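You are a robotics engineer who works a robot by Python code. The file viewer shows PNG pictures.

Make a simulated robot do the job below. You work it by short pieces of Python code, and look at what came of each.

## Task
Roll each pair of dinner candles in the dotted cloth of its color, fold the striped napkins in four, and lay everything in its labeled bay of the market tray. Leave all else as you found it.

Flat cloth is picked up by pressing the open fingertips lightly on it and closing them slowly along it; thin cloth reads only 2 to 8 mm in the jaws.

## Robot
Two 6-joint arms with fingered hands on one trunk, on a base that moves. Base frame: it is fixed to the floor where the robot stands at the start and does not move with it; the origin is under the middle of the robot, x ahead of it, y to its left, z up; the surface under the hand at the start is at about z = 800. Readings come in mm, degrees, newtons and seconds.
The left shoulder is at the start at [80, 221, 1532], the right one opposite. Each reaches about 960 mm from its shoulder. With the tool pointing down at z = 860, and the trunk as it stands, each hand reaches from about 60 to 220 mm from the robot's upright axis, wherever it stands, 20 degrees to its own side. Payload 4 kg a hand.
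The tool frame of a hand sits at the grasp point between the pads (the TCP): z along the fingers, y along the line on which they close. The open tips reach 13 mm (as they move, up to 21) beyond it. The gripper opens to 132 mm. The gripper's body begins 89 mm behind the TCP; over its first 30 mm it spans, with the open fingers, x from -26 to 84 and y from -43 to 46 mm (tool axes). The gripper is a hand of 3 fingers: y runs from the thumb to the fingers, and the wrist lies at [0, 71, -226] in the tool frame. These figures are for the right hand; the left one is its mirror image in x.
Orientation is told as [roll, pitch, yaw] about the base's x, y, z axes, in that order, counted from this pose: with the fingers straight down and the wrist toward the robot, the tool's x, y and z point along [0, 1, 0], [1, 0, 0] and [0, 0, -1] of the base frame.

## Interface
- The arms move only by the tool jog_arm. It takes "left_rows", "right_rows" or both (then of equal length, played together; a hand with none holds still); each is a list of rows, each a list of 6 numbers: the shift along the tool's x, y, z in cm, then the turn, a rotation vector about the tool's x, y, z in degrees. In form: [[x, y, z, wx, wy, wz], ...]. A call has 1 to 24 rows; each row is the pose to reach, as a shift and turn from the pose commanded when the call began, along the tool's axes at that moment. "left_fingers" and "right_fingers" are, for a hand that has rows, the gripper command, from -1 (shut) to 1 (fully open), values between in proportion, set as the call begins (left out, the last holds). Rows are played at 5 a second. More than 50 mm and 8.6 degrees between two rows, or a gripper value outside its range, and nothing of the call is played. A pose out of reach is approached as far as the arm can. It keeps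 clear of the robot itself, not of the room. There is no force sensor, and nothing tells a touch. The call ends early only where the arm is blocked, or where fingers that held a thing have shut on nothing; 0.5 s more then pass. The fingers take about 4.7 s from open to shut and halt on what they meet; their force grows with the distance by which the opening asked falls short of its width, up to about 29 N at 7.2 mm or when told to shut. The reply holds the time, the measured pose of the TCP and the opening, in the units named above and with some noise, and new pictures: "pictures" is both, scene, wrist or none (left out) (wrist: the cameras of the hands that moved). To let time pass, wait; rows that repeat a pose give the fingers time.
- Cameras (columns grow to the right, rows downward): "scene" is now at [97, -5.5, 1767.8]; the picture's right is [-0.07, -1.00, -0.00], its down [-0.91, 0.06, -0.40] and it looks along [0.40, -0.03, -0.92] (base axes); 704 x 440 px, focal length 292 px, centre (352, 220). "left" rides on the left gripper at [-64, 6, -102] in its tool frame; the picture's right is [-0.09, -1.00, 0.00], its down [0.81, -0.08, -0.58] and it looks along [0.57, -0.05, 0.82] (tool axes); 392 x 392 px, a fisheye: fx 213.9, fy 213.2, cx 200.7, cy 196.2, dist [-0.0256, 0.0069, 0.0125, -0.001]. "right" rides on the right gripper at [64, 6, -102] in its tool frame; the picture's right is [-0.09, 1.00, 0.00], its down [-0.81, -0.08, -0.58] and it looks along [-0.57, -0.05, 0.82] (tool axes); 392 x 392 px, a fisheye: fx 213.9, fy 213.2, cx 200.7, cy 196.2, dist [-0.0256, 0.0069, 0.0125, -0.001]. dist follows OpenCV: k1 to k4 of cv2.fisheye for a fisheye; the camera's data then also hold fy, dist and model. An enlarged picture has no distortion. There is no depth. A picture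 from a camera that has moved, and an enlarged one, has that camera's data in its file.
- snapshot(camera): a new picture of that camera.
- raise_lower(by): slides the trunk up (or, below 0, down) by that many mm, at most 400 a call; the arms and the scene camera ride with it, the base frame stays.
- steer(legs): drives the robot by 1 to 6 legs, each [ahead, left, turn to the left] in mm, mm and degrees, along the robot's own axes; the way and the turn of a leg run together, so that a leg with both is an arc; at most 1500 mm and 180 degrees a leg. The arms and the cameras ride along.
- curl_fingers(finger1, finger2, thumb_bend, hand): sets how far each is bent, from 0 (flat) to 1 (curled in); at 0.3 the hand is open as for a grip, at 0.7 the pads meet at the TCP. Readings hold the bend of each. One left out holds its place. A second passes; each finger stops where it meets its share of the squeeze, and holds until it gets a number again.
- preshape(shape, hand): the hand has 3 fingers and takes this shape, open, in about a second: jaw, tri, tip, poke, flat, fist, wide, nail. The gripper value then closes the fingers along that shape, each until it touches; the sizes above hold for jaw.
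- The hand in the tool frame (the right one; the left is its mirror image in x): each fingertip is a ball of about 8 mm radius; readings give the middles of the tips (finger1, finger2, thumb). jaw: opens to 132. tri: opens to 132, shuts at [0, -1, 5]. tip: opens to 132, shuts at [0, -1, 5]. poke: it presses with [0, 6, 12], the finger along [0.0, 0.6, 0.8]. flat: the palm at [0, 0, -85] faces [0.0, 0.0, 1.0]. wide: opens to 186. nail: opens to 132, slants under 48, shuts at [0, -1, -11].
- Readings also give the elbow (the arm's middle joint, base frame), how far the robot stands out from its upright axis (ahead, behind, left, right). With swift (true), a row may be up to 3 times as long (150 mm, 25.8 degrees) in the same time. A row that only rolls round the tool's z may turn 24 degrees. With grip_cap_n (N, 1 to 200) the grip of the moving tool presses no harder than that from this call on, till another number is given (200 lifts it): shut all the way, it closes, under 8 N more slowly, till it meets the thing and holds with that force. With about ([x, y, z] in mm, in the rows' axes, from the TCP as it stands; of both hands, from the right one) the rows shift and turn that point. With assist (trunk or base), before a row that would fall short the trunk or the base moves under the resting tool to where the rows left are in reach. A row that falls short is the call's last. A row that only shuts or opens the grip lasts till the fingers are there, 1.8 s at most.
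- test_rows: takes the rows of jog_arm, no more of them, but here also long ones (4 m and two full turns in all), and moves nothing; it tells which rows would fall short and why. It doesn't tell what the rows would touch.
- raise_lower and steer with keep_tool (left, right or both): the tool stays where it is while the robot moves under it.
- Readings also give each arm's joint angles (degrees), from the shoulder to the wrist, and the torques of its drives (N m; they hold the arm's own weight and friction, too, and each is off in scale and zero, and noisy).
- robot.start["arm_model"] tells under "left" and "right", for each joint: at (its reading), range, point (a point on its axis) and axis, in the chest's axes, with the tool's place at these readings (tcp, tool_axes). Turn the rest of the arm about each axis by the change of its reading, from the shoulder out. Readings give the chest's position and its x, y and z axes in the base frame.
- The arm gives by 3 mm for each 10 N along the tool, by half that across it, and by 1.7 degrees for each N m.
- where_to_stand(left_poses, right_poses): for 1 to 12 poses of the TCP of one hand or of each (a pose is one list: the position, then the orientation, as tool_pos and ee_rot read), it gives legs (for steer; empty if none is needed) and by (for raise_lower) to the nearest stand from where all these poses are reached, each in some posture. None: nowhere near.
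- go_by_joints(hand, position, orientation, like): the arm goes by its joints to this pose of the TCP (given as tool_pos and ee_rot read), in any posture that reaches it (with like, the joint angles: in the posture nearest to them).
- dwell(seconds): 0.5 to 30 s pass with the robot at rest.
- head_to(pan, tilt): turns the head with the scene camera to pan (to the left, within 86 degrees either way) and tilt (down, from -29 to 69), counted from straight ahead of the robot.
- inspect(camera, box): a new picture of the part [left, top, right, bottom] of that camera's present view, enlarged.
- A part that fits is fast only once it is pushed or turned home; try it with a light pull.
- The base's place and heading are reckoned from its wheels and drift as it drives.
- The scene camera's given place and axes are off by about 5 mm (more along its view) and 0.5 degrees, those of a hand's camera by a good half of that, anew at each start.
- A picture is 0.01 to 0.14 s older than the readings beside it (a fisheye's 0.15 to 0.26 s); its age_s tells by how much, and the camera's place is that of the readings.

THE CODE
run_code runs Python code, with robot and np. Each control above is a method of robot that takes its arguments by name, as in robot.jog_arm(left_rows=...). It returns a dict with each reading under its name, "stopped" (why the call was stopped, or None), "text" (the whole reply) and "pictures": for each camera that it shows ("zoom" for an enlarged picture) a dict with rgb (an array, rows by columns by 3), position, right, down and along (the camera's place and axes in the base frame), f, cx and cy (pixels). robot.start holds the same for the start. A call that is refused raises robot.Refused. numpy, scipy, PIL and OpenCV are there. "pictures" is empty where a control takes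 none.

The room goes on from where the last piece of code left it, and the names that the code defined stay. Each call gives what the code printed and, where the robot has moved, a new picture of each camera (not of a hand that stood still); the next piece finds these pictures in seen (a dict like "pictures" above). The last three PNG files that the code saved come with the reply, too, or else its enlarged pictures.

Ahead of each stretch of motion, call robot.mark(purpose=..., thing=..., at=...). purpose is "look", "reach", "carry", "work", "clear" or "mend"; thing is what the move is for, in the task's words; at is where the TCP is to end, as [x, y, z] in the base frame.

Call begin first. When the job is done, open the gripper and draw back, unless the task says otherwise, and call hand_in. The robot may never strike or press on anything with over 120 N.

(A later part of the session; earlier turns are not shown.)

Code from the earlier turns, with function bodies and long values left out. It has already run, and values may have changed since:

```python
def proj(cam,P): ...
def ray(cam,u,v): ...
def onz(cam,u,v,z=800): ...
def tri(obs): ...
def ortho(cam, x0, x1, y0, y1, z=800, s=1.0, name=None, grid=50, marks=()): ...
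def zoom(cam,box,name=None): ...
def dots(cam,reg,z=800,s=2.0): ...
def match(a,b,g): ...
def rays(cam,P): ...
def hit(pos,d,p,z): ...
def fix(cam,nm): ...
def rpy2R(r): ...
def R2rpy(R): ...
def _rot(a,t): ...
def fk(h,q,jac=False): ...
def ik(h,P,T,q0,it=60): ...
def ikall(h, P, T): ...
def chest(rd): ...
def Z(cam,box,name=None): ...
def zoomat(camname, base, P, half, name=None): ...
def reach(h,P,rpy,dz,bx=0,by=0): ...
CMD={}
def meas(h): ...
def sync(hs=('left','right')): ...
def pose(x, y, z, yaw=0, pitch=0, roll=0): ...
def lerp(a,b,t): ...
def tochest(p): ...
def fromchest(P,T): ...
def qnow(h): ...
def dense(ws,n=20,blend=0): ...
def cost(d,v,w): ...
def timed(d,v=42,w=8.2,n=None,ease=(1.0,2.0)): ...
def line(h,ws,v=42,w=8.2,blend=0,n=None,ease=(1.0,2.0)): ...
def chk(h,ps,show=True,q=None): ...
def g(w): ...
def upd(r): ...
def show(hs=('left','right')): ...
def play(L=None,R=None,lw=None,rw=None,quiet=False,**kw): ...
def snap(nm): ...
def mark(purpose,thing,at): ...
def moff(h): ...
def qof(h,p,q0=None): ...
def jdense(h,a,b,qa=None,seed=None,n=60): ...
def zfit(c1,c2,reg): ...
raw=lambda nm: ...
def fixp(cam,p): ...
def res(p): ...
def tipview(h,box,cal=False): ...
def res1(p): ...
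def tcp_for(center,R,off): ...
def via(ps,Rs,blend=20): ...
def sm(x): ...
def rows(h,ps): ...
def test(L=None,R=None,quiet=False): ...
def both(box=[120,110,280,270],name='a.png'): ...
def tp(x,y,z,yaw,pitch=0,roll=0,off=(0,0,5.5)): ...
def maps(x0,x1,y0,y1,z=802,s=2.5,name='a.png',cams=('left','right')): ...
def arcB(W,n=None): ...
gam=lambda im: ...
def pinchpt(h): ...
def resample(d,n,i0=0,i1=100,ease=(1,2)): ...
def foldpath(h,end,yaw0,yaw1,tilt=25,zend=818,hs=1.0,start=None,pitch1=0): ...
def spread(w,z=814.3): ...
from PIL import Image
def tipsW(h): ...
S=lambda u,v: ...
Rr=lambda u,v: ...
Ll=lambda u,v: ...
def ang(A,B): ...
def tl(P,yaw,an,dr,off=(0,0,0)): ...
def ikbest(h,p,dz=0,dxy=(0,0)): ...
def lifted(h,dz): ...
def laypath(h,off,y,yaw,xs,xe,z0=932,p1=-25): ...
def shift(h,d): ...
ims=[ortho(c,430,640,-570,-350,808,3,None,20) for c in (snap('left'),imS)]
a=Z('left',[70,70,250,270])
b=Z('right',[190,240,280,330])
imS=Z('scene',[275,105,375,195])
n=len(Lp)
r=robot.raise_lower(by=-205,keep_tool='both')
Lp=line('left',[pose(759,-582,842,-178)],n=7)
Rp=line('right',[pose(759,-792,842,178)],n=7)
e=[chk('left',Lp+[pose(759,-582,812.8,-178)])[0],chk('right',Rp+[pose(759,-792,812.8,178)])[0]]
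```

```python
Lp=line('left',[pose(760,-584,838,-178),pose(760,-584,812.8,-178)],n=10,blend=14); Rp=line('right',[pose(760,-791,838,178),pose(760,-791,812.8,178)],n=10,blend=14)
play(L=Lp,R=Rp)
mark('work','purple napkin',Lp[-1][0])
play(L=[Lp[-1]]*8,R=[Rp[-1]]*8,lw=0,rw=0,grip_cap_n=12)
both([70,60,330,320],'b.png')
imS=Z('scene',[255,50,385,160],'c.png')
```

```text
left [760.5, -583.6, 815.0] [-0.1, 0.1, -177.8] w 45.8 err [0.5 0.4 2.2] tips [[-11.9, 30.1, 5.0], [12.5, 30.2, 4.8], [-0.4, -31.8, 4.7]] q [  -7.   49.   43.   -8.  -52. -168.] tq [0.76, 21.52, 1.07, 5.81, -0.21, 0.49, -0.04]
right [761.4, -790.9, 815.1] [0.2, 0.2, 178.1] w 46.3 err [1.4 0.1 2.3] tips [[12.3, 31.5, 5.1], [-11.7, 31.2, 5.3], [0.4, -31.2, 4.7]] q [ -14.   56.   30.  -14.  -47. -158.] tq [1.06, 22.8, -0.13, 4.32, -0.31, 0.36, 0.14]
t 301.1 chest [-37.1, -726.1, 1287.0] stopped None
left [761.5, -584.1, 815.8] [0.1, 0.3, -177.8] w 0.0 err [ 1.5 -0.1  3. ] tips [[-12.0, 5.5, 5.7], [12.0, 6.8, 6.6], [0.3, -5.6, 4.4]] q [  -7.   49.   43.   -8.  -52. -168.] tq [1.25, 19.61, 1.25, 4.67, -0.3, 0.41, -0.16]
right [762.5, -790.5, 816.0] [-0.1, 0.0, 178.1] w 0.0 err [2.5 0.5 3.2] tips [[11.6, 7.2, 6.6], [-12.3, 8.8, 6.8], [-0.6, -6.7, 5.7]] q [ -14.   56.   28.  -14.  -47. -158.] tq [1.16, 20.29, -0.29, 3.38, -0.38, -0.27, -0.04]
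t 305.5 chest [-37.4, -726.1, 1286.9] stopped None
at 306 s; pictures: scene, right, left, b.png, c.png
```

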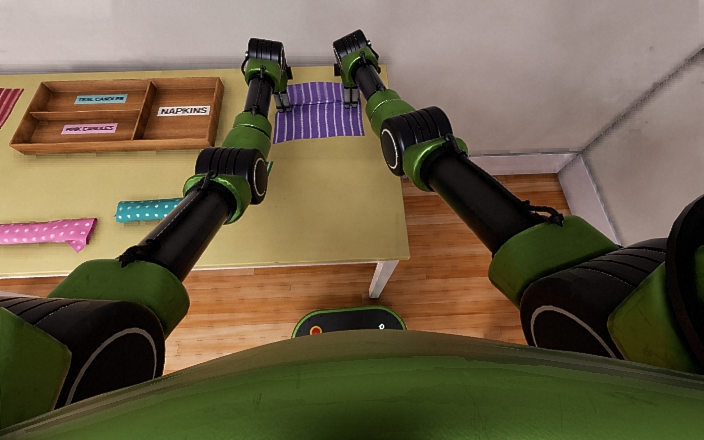

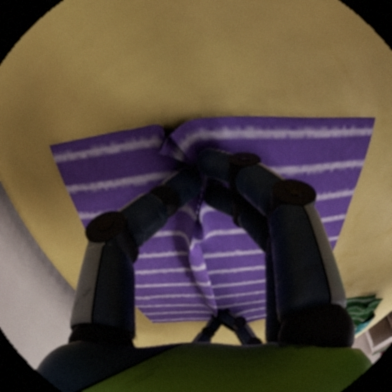

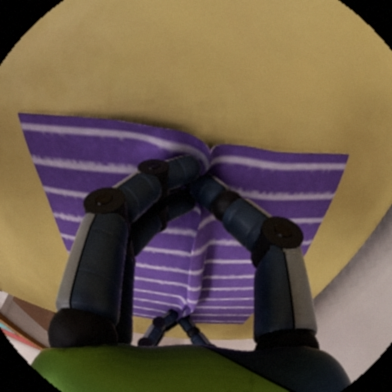

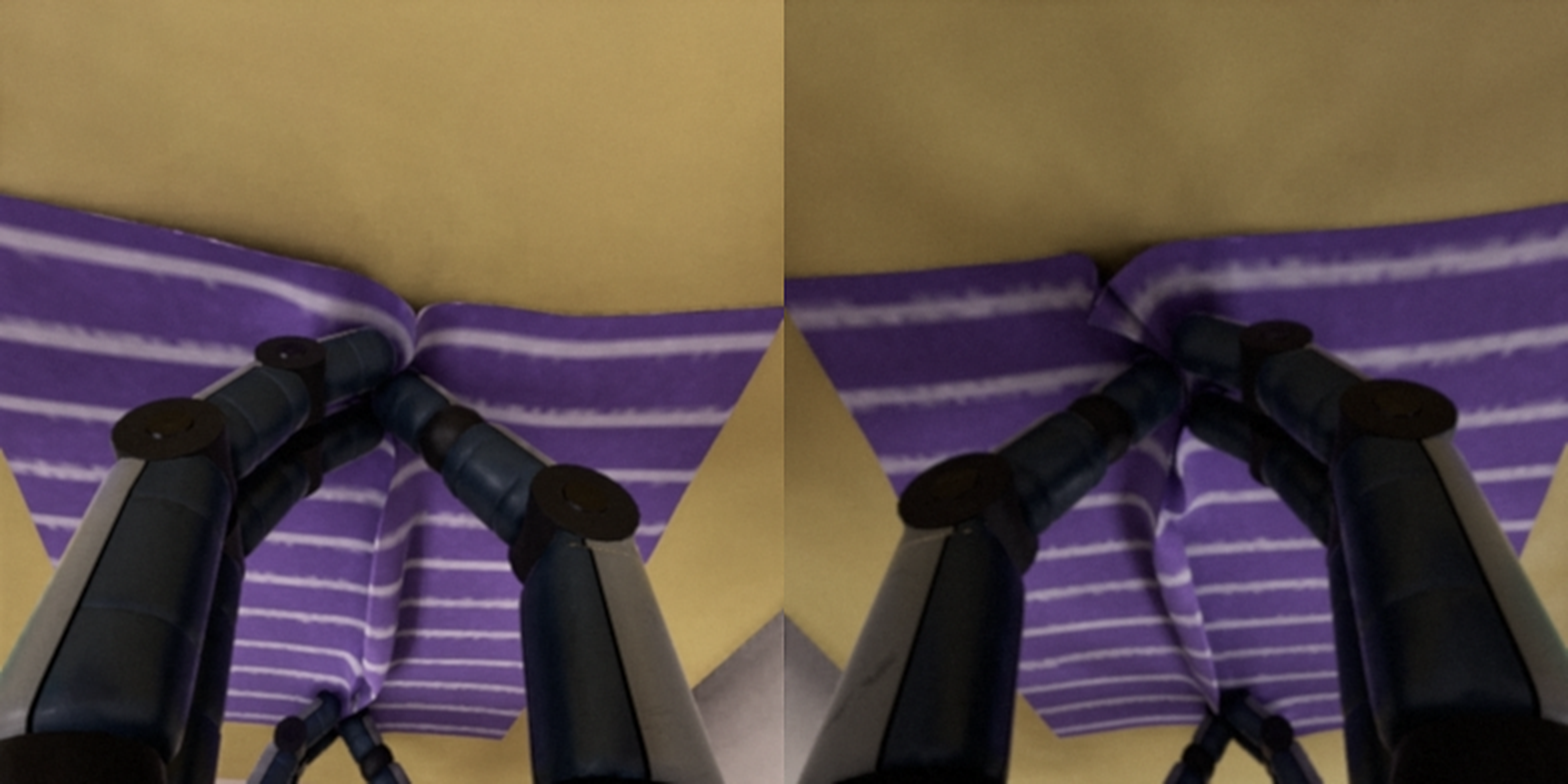

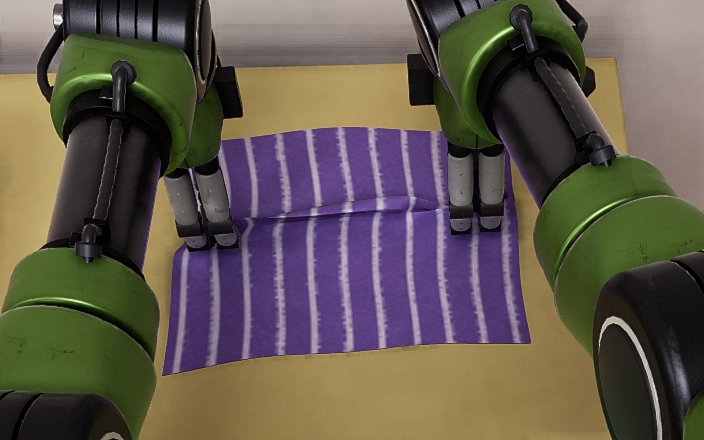

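```python
for dz in (0,80,150,205):
  for x in (500,560,600,640):
    print(dz,x,[ikbest('left',pose(x,y,z,yw),dz) for y,z,yw in ((-690,813,-90),(-660,925,-90))],[ikbest('left',pose(x,y,z,yw),dz) for y,z,yw in ((-690,813,-105),(-660,925,-105))])
```

```text
0 500 [[], []] [[], []]
0 560 [[], []] [[[-26, 30, 76, -42, -110, -92]], []]
0 600 [[[-24, 40, 59, -39, -113, -77]], []] [[[-25, 36, 66, -41, -106, -90]], []]
0 640 [[[-23, 49, 43, -38, -106, -73]], []] [[[-23, 44, 52, -40, -100, -87]], [[-21, 45, 69, -44, -112, -102]]]
80 500 [[[-29, 23, 75, -38, -114, -72]], []] [[[-29, 20, 79, -40, -106, -84]], []]
80 560 [[[-26, 33, 59, -37, -108, -70]], []] [[[-26, 29, 64, -40, -100, -83]], [[-24, 29, 83, -43, -113, -98]]]
80 600 [[[-24, 41, 43, -37, -101, -67]], []] [[[-25, 37, 52, -39, -95, -81]], [[-22, 35, 73, -42, -109, -97]]]
80 640 [[], [[-20, 46, 54, -40, -111, -80]]] [[[-23, 48, 31, -40, -87, -76]], [[-20, 42, 61, -41, -104, -94]]]
150 500 [[[-29, 24, 61, -35, -104, -64]], []] [[[-29, 21, 66, -39, -97, -76]], [[-26, 18, 88, -42, -110, -92]]]
150 560 [[[-26, 36, 40, -35, -96, -61]], [[-23, 30, 70, -40, -113, -78]]] [[[-26, 32, 48, -39, -90, -75]], [[-24, 27, 75, -41, -105, -91]]]
150 600 [[], [[-21, 37, 58, -39, -108, -76]]] [[[-25, 43, 27, -40, -81, -70]], [[-22, 34, 64, -40, -101, -89]]]
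150 640 [[], [[-20, 47, 41, -38, -101, -72]]] [[], [[-20, 42, 50, -40, -95, -86]]]
205 500 [[[-29, 28, 45, -34, -94, -57]], [[-26, 20, 76, -38, -111, -73]]] [[[-29, 24, 52, -38, -88, -69]], [[-26, 17, 80, -40, -103, -86]]]
205 560 [[], [[-23, 30, 60, -38, -105, -72]]] [[[-26, 41, 22, -40, -76, -63]], [[-24, 27, 66, -40, -98, -85]]]
205 600 [[], [[-21, 39, 46, -37, -100, -69]]] [[], [[-22, 34, 53, -40, -93, -83]]]
205 640 [[], []] [[], [[-20, 45, 35, -40, -86, -79]]]
at 306 s; pictures: none, as the robot has not moved
```

```python
offL=pinchpt('left')[1]; offR=pinchpt('right')[1]
mark('work','purple napkin',[470,-592,826])
r=robot.raise_lower(by=185); upd(r); sync(); show()
both([110,80,300,340],'b.png')
Lw=laypath('left',offL,-593,-179,610,478,z0=938,p1=-30); Rw=laypath('right',offR,-798,179,610,478,z0=938,p1=-30)
Lp=line('left',Lw,n=17,blend=25); Rp=line('right',Rw,n=17,blend=25)
e=[chk('left',Lp)[0],chk('right',Rp)[0]]; assert max(e)<2
```

```text
left [760.9, -584.0, 996.6] [0.0, 0.1, -177.8] w 0.0 err [0. 0. 0.] tips [[-12.0, 5.5, 5.7], [12.0, 6.8, 6.6], [0.3, -5.6, 4.4]] q [  -7.   48.   44.   -8.  -52. -168.] tq [0.67, 22.86, 0.76, 7.04, -0.33, 0.66, -0.03]
right [761.1, -791.0, 995.5] [0.1, -0.3, 178.0] w 0.0 err [0. 0. 0.] tips [[11.6, 7.2, 6.6], [-12.3, 8.8, 6.8], [-0.6, -6.7, 5.7]] q [ -14.   56.   29.  -14.  -47. -158.] tq [0.81, 24.71, -0.18, 5.62, -0.49, 0.54, 0.04]
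t 308.3 chest [-35.1, -725.9, 1471.0] stopped None
left 17 rows; ik err 0.3 qmin [ -18.  -14.   47.  -65.  -63. -169.] qmax [  -7.   46.   95.   -7.  -21. -109.] zmin 826
right 17 rows; ik err 0.2 qmin [ -30.  -10.   35.  -70.  -63. -161.] qmax [ -14.   52.   91.  -12.  -30. -101.] zmin 827
at 309 s; pictures: scene, right, left, b.png
```

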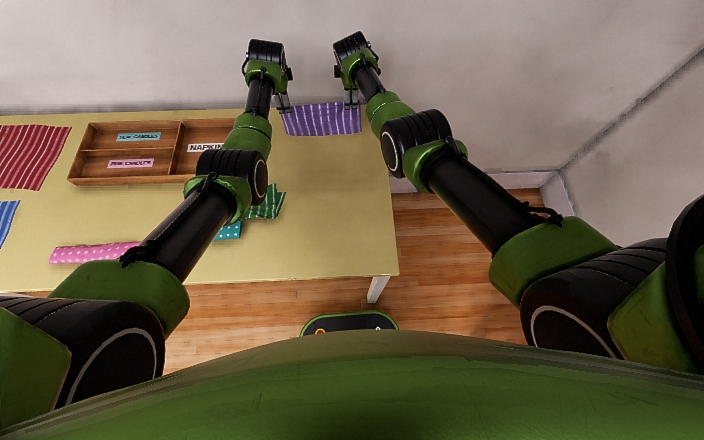

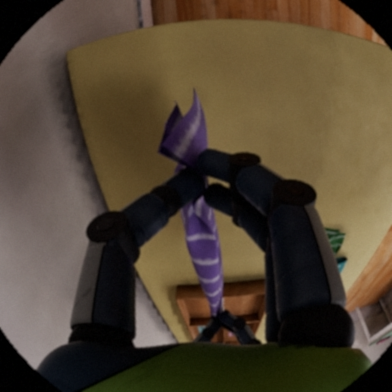

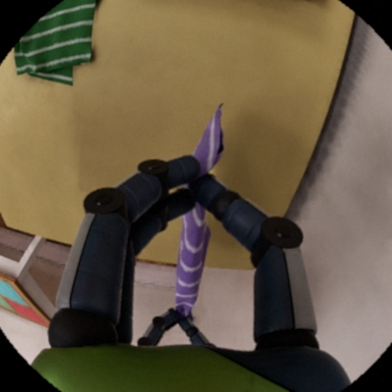

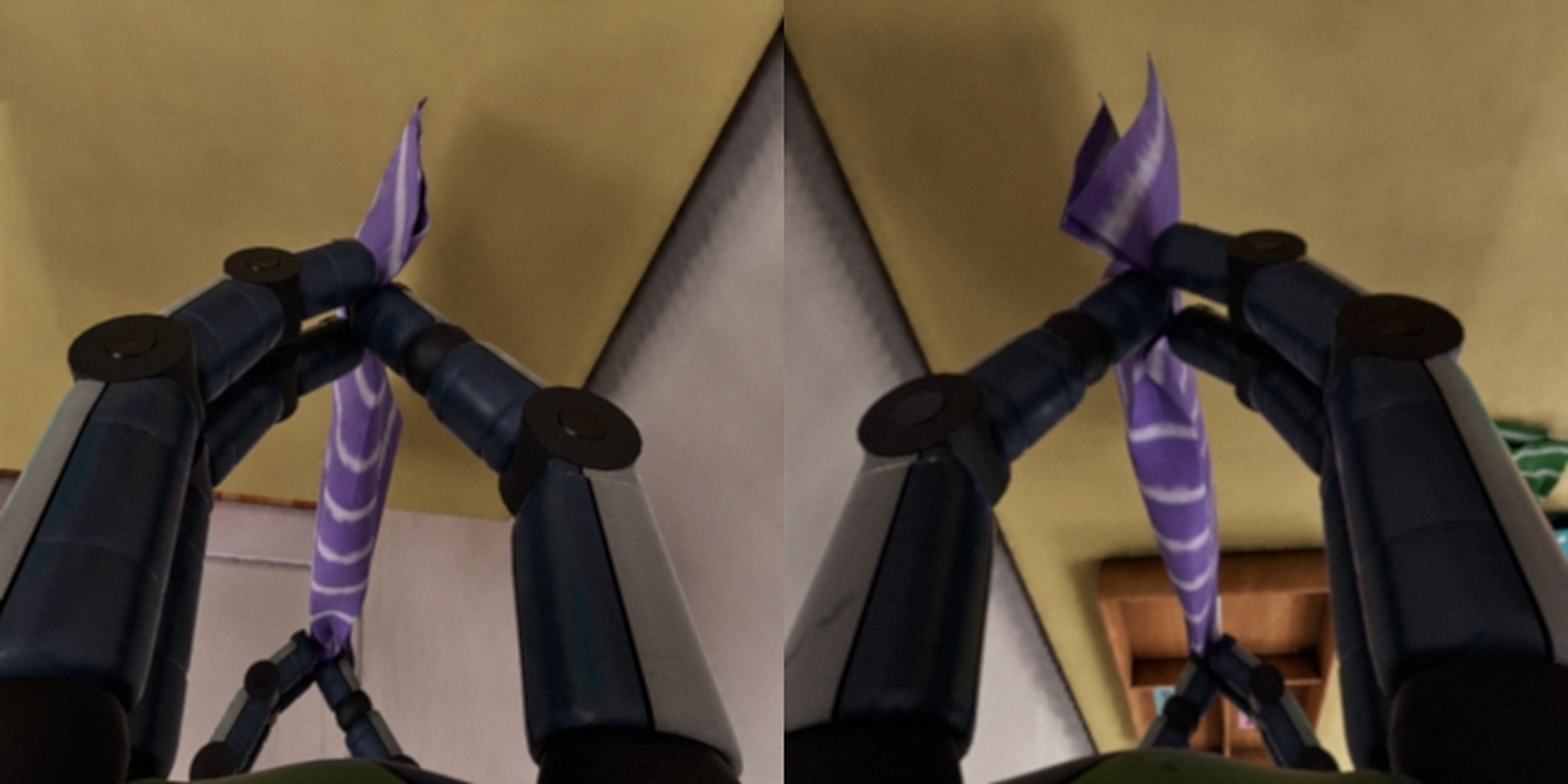

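```python
Lw=laypath('left',offL,-593,-179,622,478,z0=940,p1=-26); Rw=laypath('right',offR,-798,179,622,478,z0=940,p1=-26)
Lp=line('left',Lw,n=17,blend=25); Rp=line('right',Rw,n=17,blend=25)
e=[chk('left',Lp)[0],chk('right',Rp)[0]]; assert max(e)<2
play(L=Lp,R=Rp)
maps(400,640,-860,-520,z=804,s=2.0,name='b.png')
def release(dirv,lw,rw,hands=('left','right'),n=10):
    d=np.array(dirv,float); D={}
    for h in hands:
        D[h]=[shift(h,d*1+[0,0,1])]+line(h,[shift(h,d*10+[0,0,9]),shift(h,d*26+[0,0,20]),shift(h,d*32+[0,0,50])],n=n,blend=8)
    return play(L=D.get('left'),R=D.get('right'),lw=lw,rw=rw)
mark('clear','purple napkin',CMD['left'][0]+[-32,0,50])
release([-1,0,0],62,46)
maps(400,640,-860,-520,z=804,s=2.0,name='a.png')
imS=Z('scene',[260,160,400,290],'c.png')
```

```text
left 17 rows; ik err 0.3 qmin [ -18.  -13.   47.  -50.  -63. -169.] qmax [  -7.   46.   94.   -7.  -23. -124.] zmin 827
right 17 rows; ik err 0.2 qmin [ -29.   -9.   35.  -59.  -62. -161.] qmax [ -14.   52.   90.  -12.  -32. -112.] zmin 827
left [476.0, -591.3, 827.5] [0.5, 25.9, -179.0] w 0.0 err [-0.1  1.7  0.9] tips [[-12.0, 5.5, 5.7], [12.0, 6.8, 6.6], [0.3, -5.6, 4.4]] q [ -17.  -13.   93.  -48.  -22. -126.] tq [0.99, 4.05, 1.76, 6.67, -0.38, 0.61, -0.15]
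right [475.4, -797.9, 827.0] [-0.4, 26.3, 178.9] w 0.0 err [-1.   0.1  0.2] tips [[11.6, 7.2, 6.6], [-12.3, 8.7, 6.4], [0.0, -6.2, 3.5]] q [ -30.   -8.   89.  -60.  -32. -111.] tq [0.74, 6.94, -0.29, 5.79, -0.85, 0.09, 0.02]
t 313.7 chest [-38.8, -726.2, 1470.5] stopped None
left [443.9, -590.7, 877.2] [0.5, 25.8, -179.0] w 62.3 err [-0.2  2.3  0.6] tips [[-11.8, 39.1, 4.8], [12.4, 38.9, 4.3], [0.9, -40.8, 4.0]] q [ -19.  -19.  106.  -40.  -29. -134.] tq [0.09, 3.5, 1.05, 7.54, -0.3, 0.66, -0.01]
right [443.8, -798.0, 876.7] [-0.4, 26.2, 178.9] w 46.5 err [-0.6  0.  -0.1] tips [[12.2, 30.6, 4.6], [-12.7, 30.8, 5.2], [-0.3, -32.6, 4.4]] q [ -32.  -14.  102.  -53.  -38. -119.] tq [0.44, 5.69, -0.31, 5.81, -0.59, 0.29, 0.01]
t 316.2 chest [-39.3, -726.2, 1470.5] stopped None
at 316 s; pictures: scene, right, left, b.png, a.png, c.png
```

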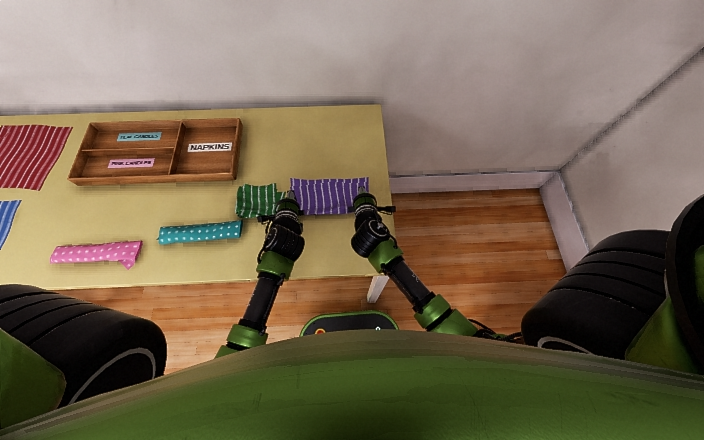

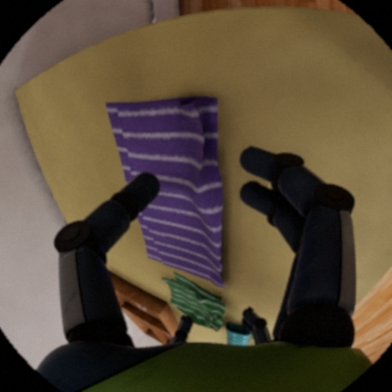

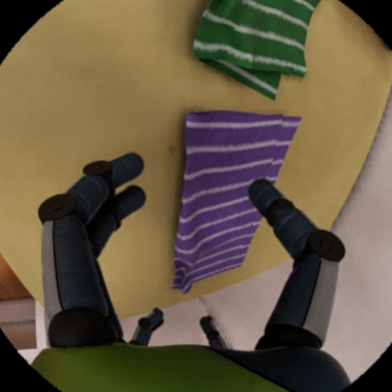

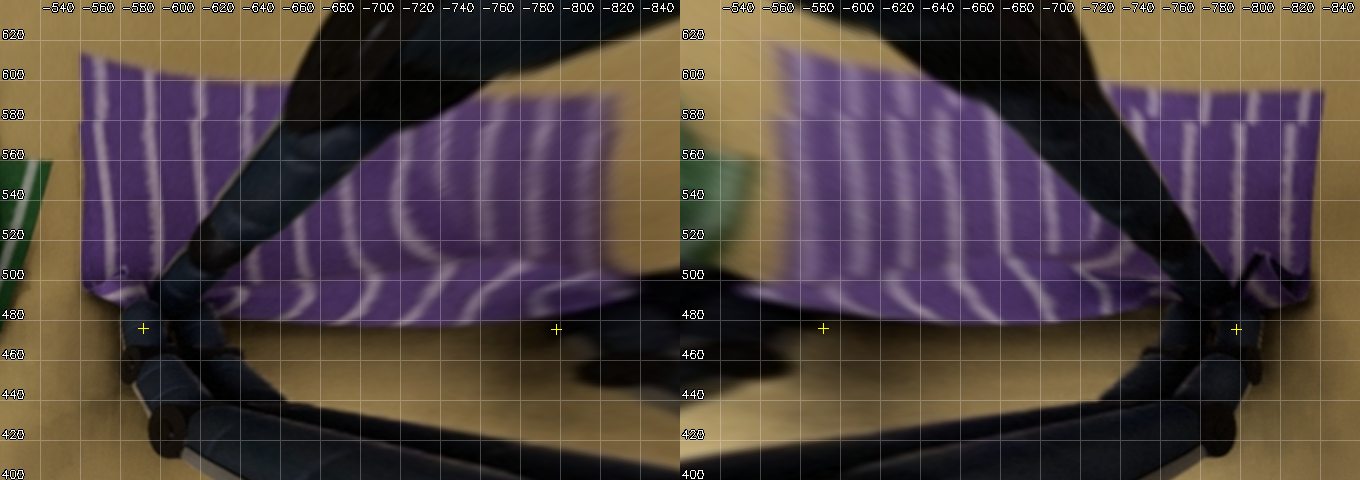

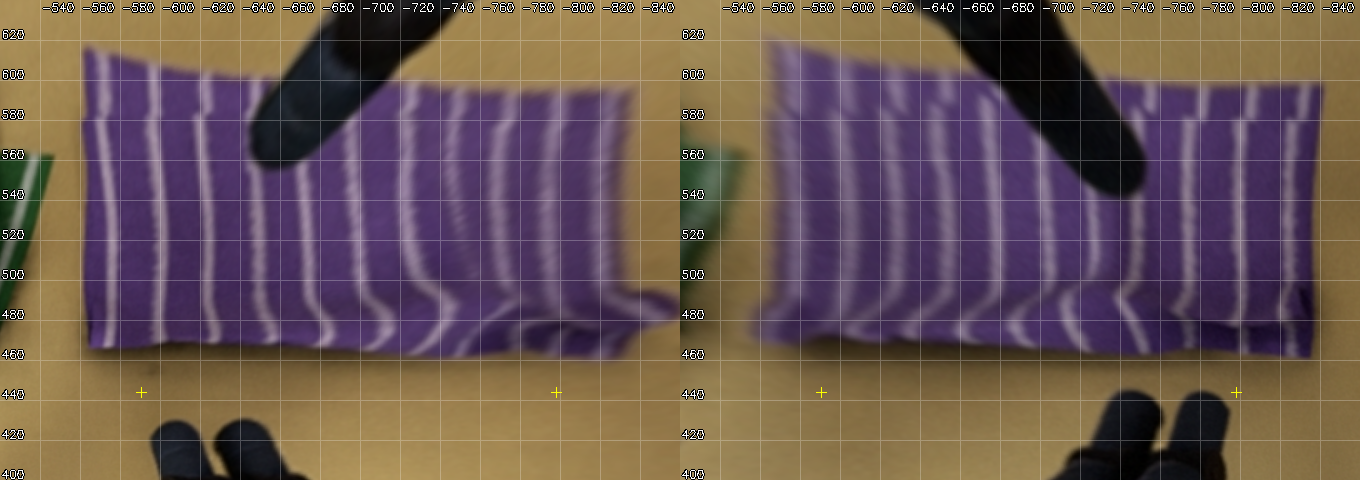

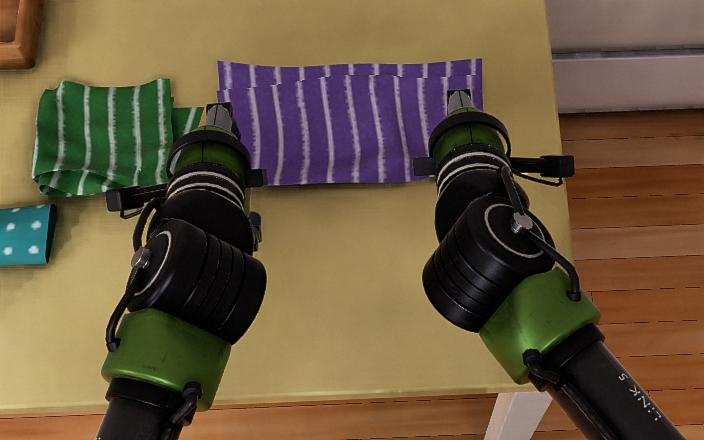

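```python
Lp=line('left',[pose(490,-630,872,-135,-10),pose(533,-706,846,-91),pose(533,-706,813.0,-91)],blend=22)
Rp=line('right',[pose(470,-945,900,165,-15)],n=9)
e=[chk('left',Lp)[0],chk('right',Rp)[0]]; assert max(e)<2
mark('reach','purple napkin',Lp[-1][0])
play(L=Lp,R=Rp,lw=62)
maps(440,640,-860,-540,z=804,s=2.0,name='a.png')
mark('work','purple napkin',Lp[-1][0])
play(L=[Lp[-1]]*3,lw=0,grip_cap_n=12)
both([70,60,330,320],'b.png')
imS=Z('scene',[260,160,400,290],'c.png')
```

```text
left 14 rows; ik err 0.1 qmin [ -28.  -17.   35.  -46.  -98. -129.] qmax [-21.  36. 106. -35. -34. -57.] zmin 813
right 9 rows; ik err 0.1 qmin [ -30.  -14.  103.  -49.  -45. -153.] qmax [  -4.  -11.  108.  -18.  -38. -123.] zmin 878
left [533.0, -705.5, 815.1] [0.3, 0.0, -91.4] w 61.8 err [0.  0.5 2.1] tips [[-11.7, 37.7, 4.6], [12.0, 38.3, 4.5], [0.9, -40.8, 4.0]] q [-28.  34.  38. -35. -93. -58.] tq [1.03, 17.89, 1.3, 3.89, -0.01, -0.12, -0.07]
right [468.7, -945.6, 900.0] [-4.2, 14.7, 164.4] w 46.5 err [-1.3 -0.6  0. ] tips [[12.2, 30.6, 4.6], [-12.7, 30.8, 5.2], [0.3, -31.5, 3.8]] q [  -4.  -12.  109.  -18.  -45. -153.] tq [0.97, 7.29, -0.14, 5.56, -0.27, 0.88, 0.06]
t 319.6 chest [-38.4, -727.1, 1470.6] stopped None
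left [533.5, -706.3, 815.5] [0.4, 0.1, -91.4] w 0.0 err [ 0.5 -0.3  2.5] tips [[-12.2, 4.4, 5.3], [11.3, 2.9, 4.7], [-0.7, -10.5, 4.0]] q [-28.  34.  38. -35. -93. -58.] tq [1.4, 15.27, 1.35, 3.82, -0.32, 0.03, -0.07]
t 323.5 chest [-38.2, -727.5, 1470.5] stopped None
at 324 s; pictures: scene, right, left, a.png, b.png, c.png
```

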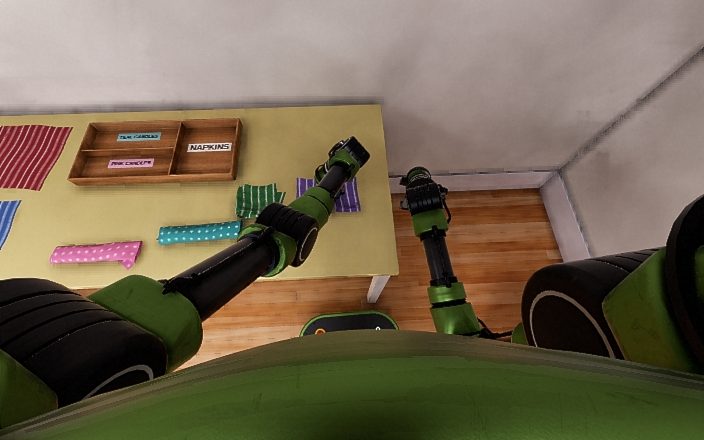

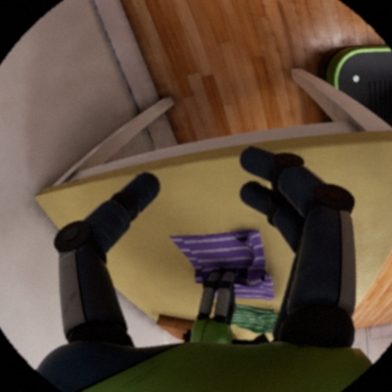

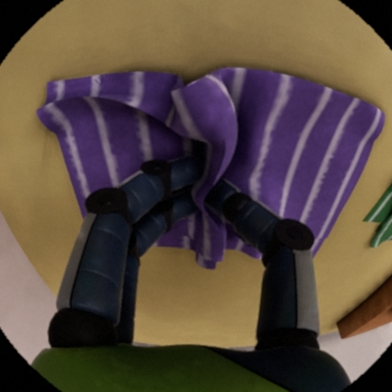

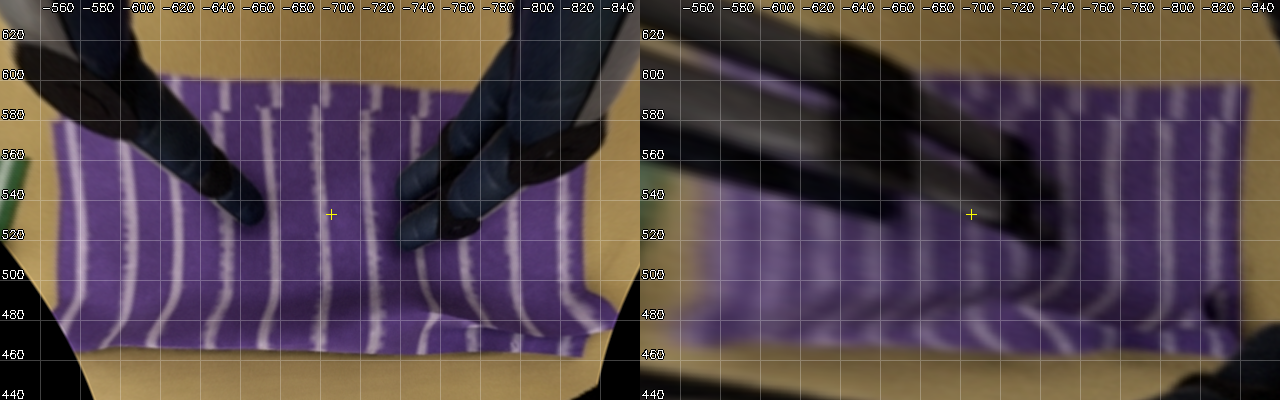

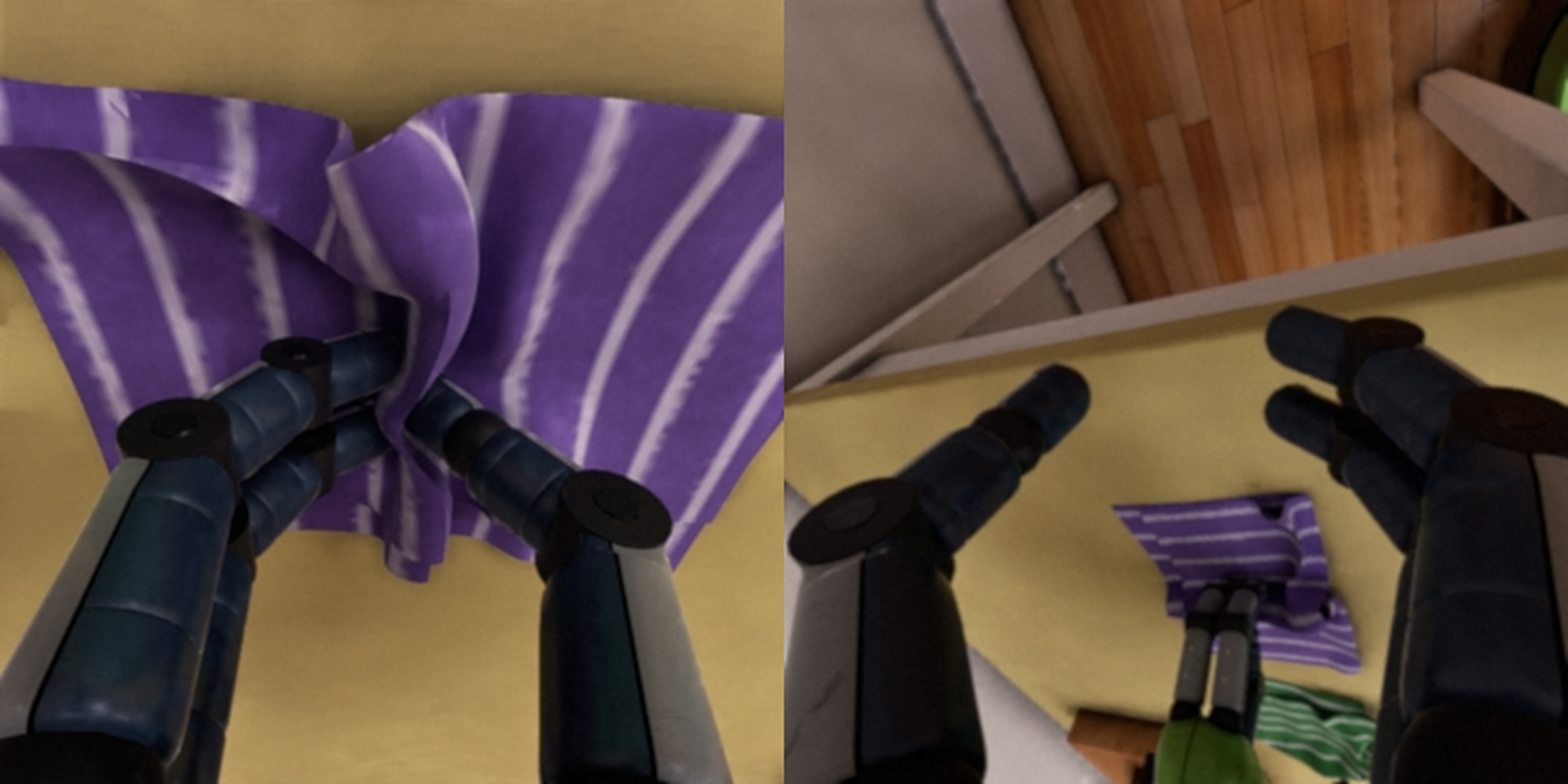

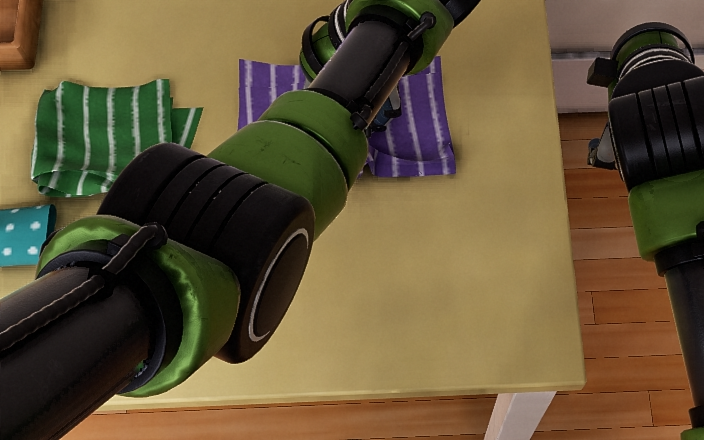

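```python
offL=pinchpt('left')[1]
Lw=[tp(533,-700,875,-92,-2,0,offL),tp(536,-630,952,-93,-7,0,offL),tp(538,-420,952,-90,-3,0,offL)]
Lp=line('left',Lw,n=16,blend=35)
assert chk('left',Lp)[0]<2
mark('work','purple napkin',[538,-230,830])
play(L=Lp)
a=Z('left',[100,40,300,300]); b=Z('right',[150,200,310,345])
Image.fromarray(np.hstack([a['rgb'],b['rgb']])).resize((1568,784),Image.LANCZOS).save('b.png')
imS=Z('scene',[200,140,320,240],'c.png')
```

```text
left 16 rows; ik err 0.1 qmin [ -28.   16.   42.  -42. -108. -100.] qmax [  2.  33.  90. -35. -95. -59.] zmin 826
left [538.6, -421.7, 958.3] [3.2, 0.3, -90.4] w 0.0 err [0.9 1.7 1.3] tips [[-12.2, 4.4, 5.3], [11.8, 1.6, 5.2], [-0.7, -10.5, 4.0]] q [   2.   17.   90.  -41.  -99. -100.] tq [0.0, 15.19, 0.67, 6.6, -0.58, 0.15, -0.05]
t 327.3 chest [-37.8, -726.2, 1470.5] stopped None
at 328 s; pictures: scene, left, b.png, c.png
```

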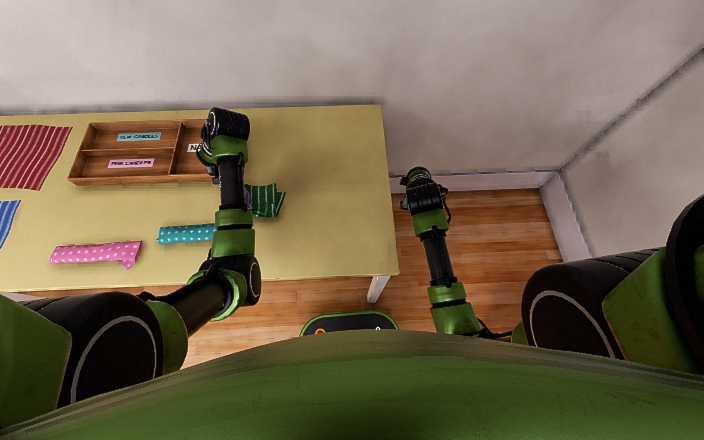

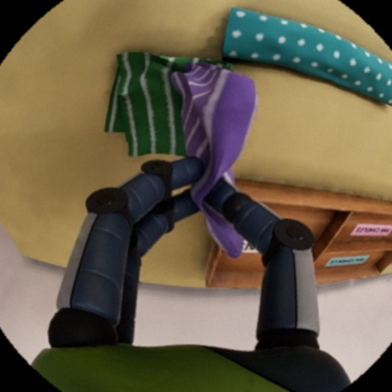

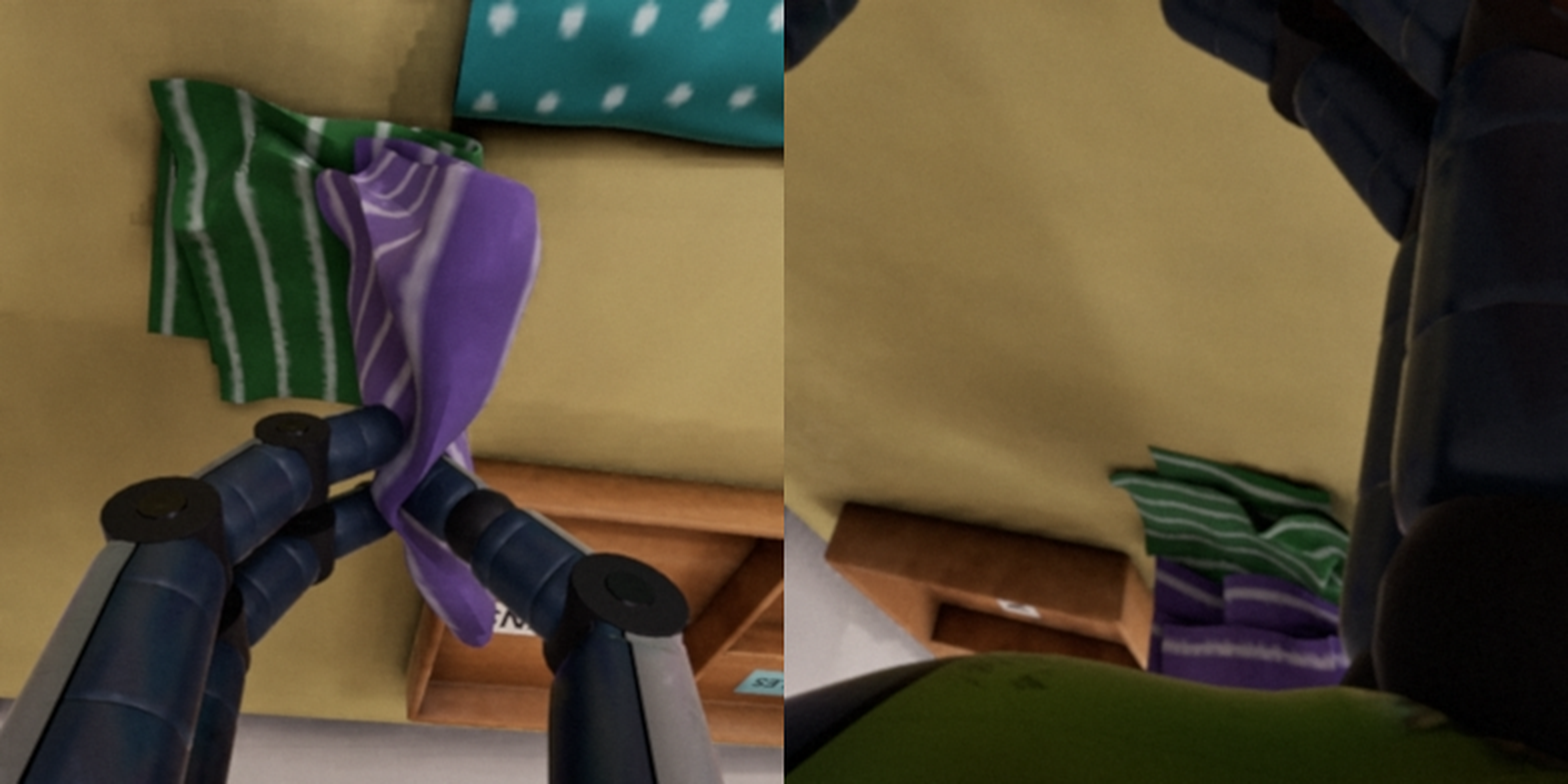

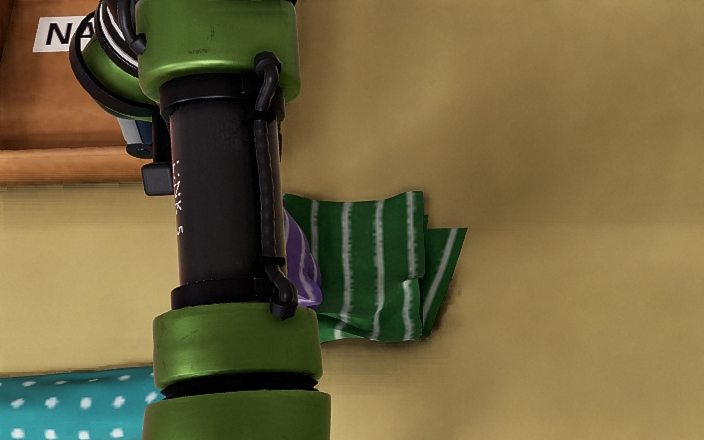

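```python
Lw=[tp(538,-372,948,-90,0,0,offL),tp(538,-315,885,-90,0,-12,offL),tp(538,-255,833,-90,0,-27,offL),tp(538,-222,825,-90,0,-31,offL)]
Lp=line('left',Lw,n=14,blend=22)
assert chk('left',Lp)[0]<2
play(L=Lp)
imS=Z('scene',[150,160,290,250],'b.png')
mark('clear','purple napkin',CMD['left'][0]+[0,32,50])
release([0,1,0],46,None,hands=('left',))
imS=Z('scene',[170,160,290,240]); Image.fromarray(imS['rgb']).resize((1408,880),Image.LANCZOS).save('c.png')
ims=[ortho(c,440,650,-400,-170,808,3,None,20) for c in (snap('left'),imS)]
Image.fromarray(np.hstack(ims)).save('a.png')
```

```text
left 14 rows; ik err 10.0 qmin [   3.   17.   14.  -41.  -99. -120.] qmax [  35.   49.   89.   -9.  -58. -101.] zmin 831
Traceback (most recent call last):
  File "code142", line 4, in <module>
    assert chk('left',Lp)[0]<2
           ^^^^^^^^^^^^^^^^^^^
AssertionError
at 328 s; pictures: none, as the robot has not moved
```

```python
Lw=[tp(538,-374,948,-90,0,0,offL),tp(538,-318,885,-90,0,-10,offL),tp(538,-260,833,-90,0,-22,offL),tp(538,-230,824,-90,0,-25,offL)]
Lp=line('left',Lw,n=14,blend=22)
P,R_=Lp[-1]
assert chk('left',Lp+[(P+[0,10,9],R_),(P+[0,26,20],R_),(P+[0,32,50],R_)])[0]<2
play(L=Lp)
imS=Z('scene',[150,160,290,250],'b.png')
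mark('clear','purple napkin',CMD['left'][0]+[0,32,50])
release([0,1,0],46,None,hands=('left',))
imS=Z('scene',[170,160,290,240]); Image.fromarray(imS['rgb']).resize((1408,880),Image.LANCZOS).save('c.png')
ims=[ortho(c,440,650,-400,-170,808,3,None,20) for c in (snap('left'),imS)]
Image.fromarray(np.hstack(ims)).save('a.png')
```

```text
left 17 rows; ik err 0.3 qmin [   3.   17.   33.  -41.  -99. -121.] qmax [  35.   42.   89.  -13.  -65. -101.] zmin 830
left [539.6, -228.5, 831.5] [-0.1, -24.8, -90.0] w 0.0 err [1.6 2.5 1.5] tips [[-12.2, 4.4, 5.3], [11.8, 1.6, 5.2], [-0.7, -10.5, 4.0]] q [  32.   40.   33.  -14.  -65. -117.] tq [1.13, 19.28, 1.4, 5.84, -0.21, 0.16, 0.09]
t 331.1 chest [-37.6, -725.2, 1470.5] stopped None
left [539.9, -197.8, 881.9] [-0.1, -24.8, -90.0] w 46.5 err [1.9 1.2 1.9] tips [[-12.7, 31.1, 4.4], [12.0, 31.3, 4.7], [0.6, -32.3, 3.9]] q [  35.   39.   42.  -13.  -73. -121.] tq [0.09, 20.38, 1.54, 6.11, -0.18, -0.02, -0.06]
t 334.5 chest [-37.5, -724.9, 1470.5] stopped None
at 335 s; pictures: scene, left, b.png, c.png, a.png
```

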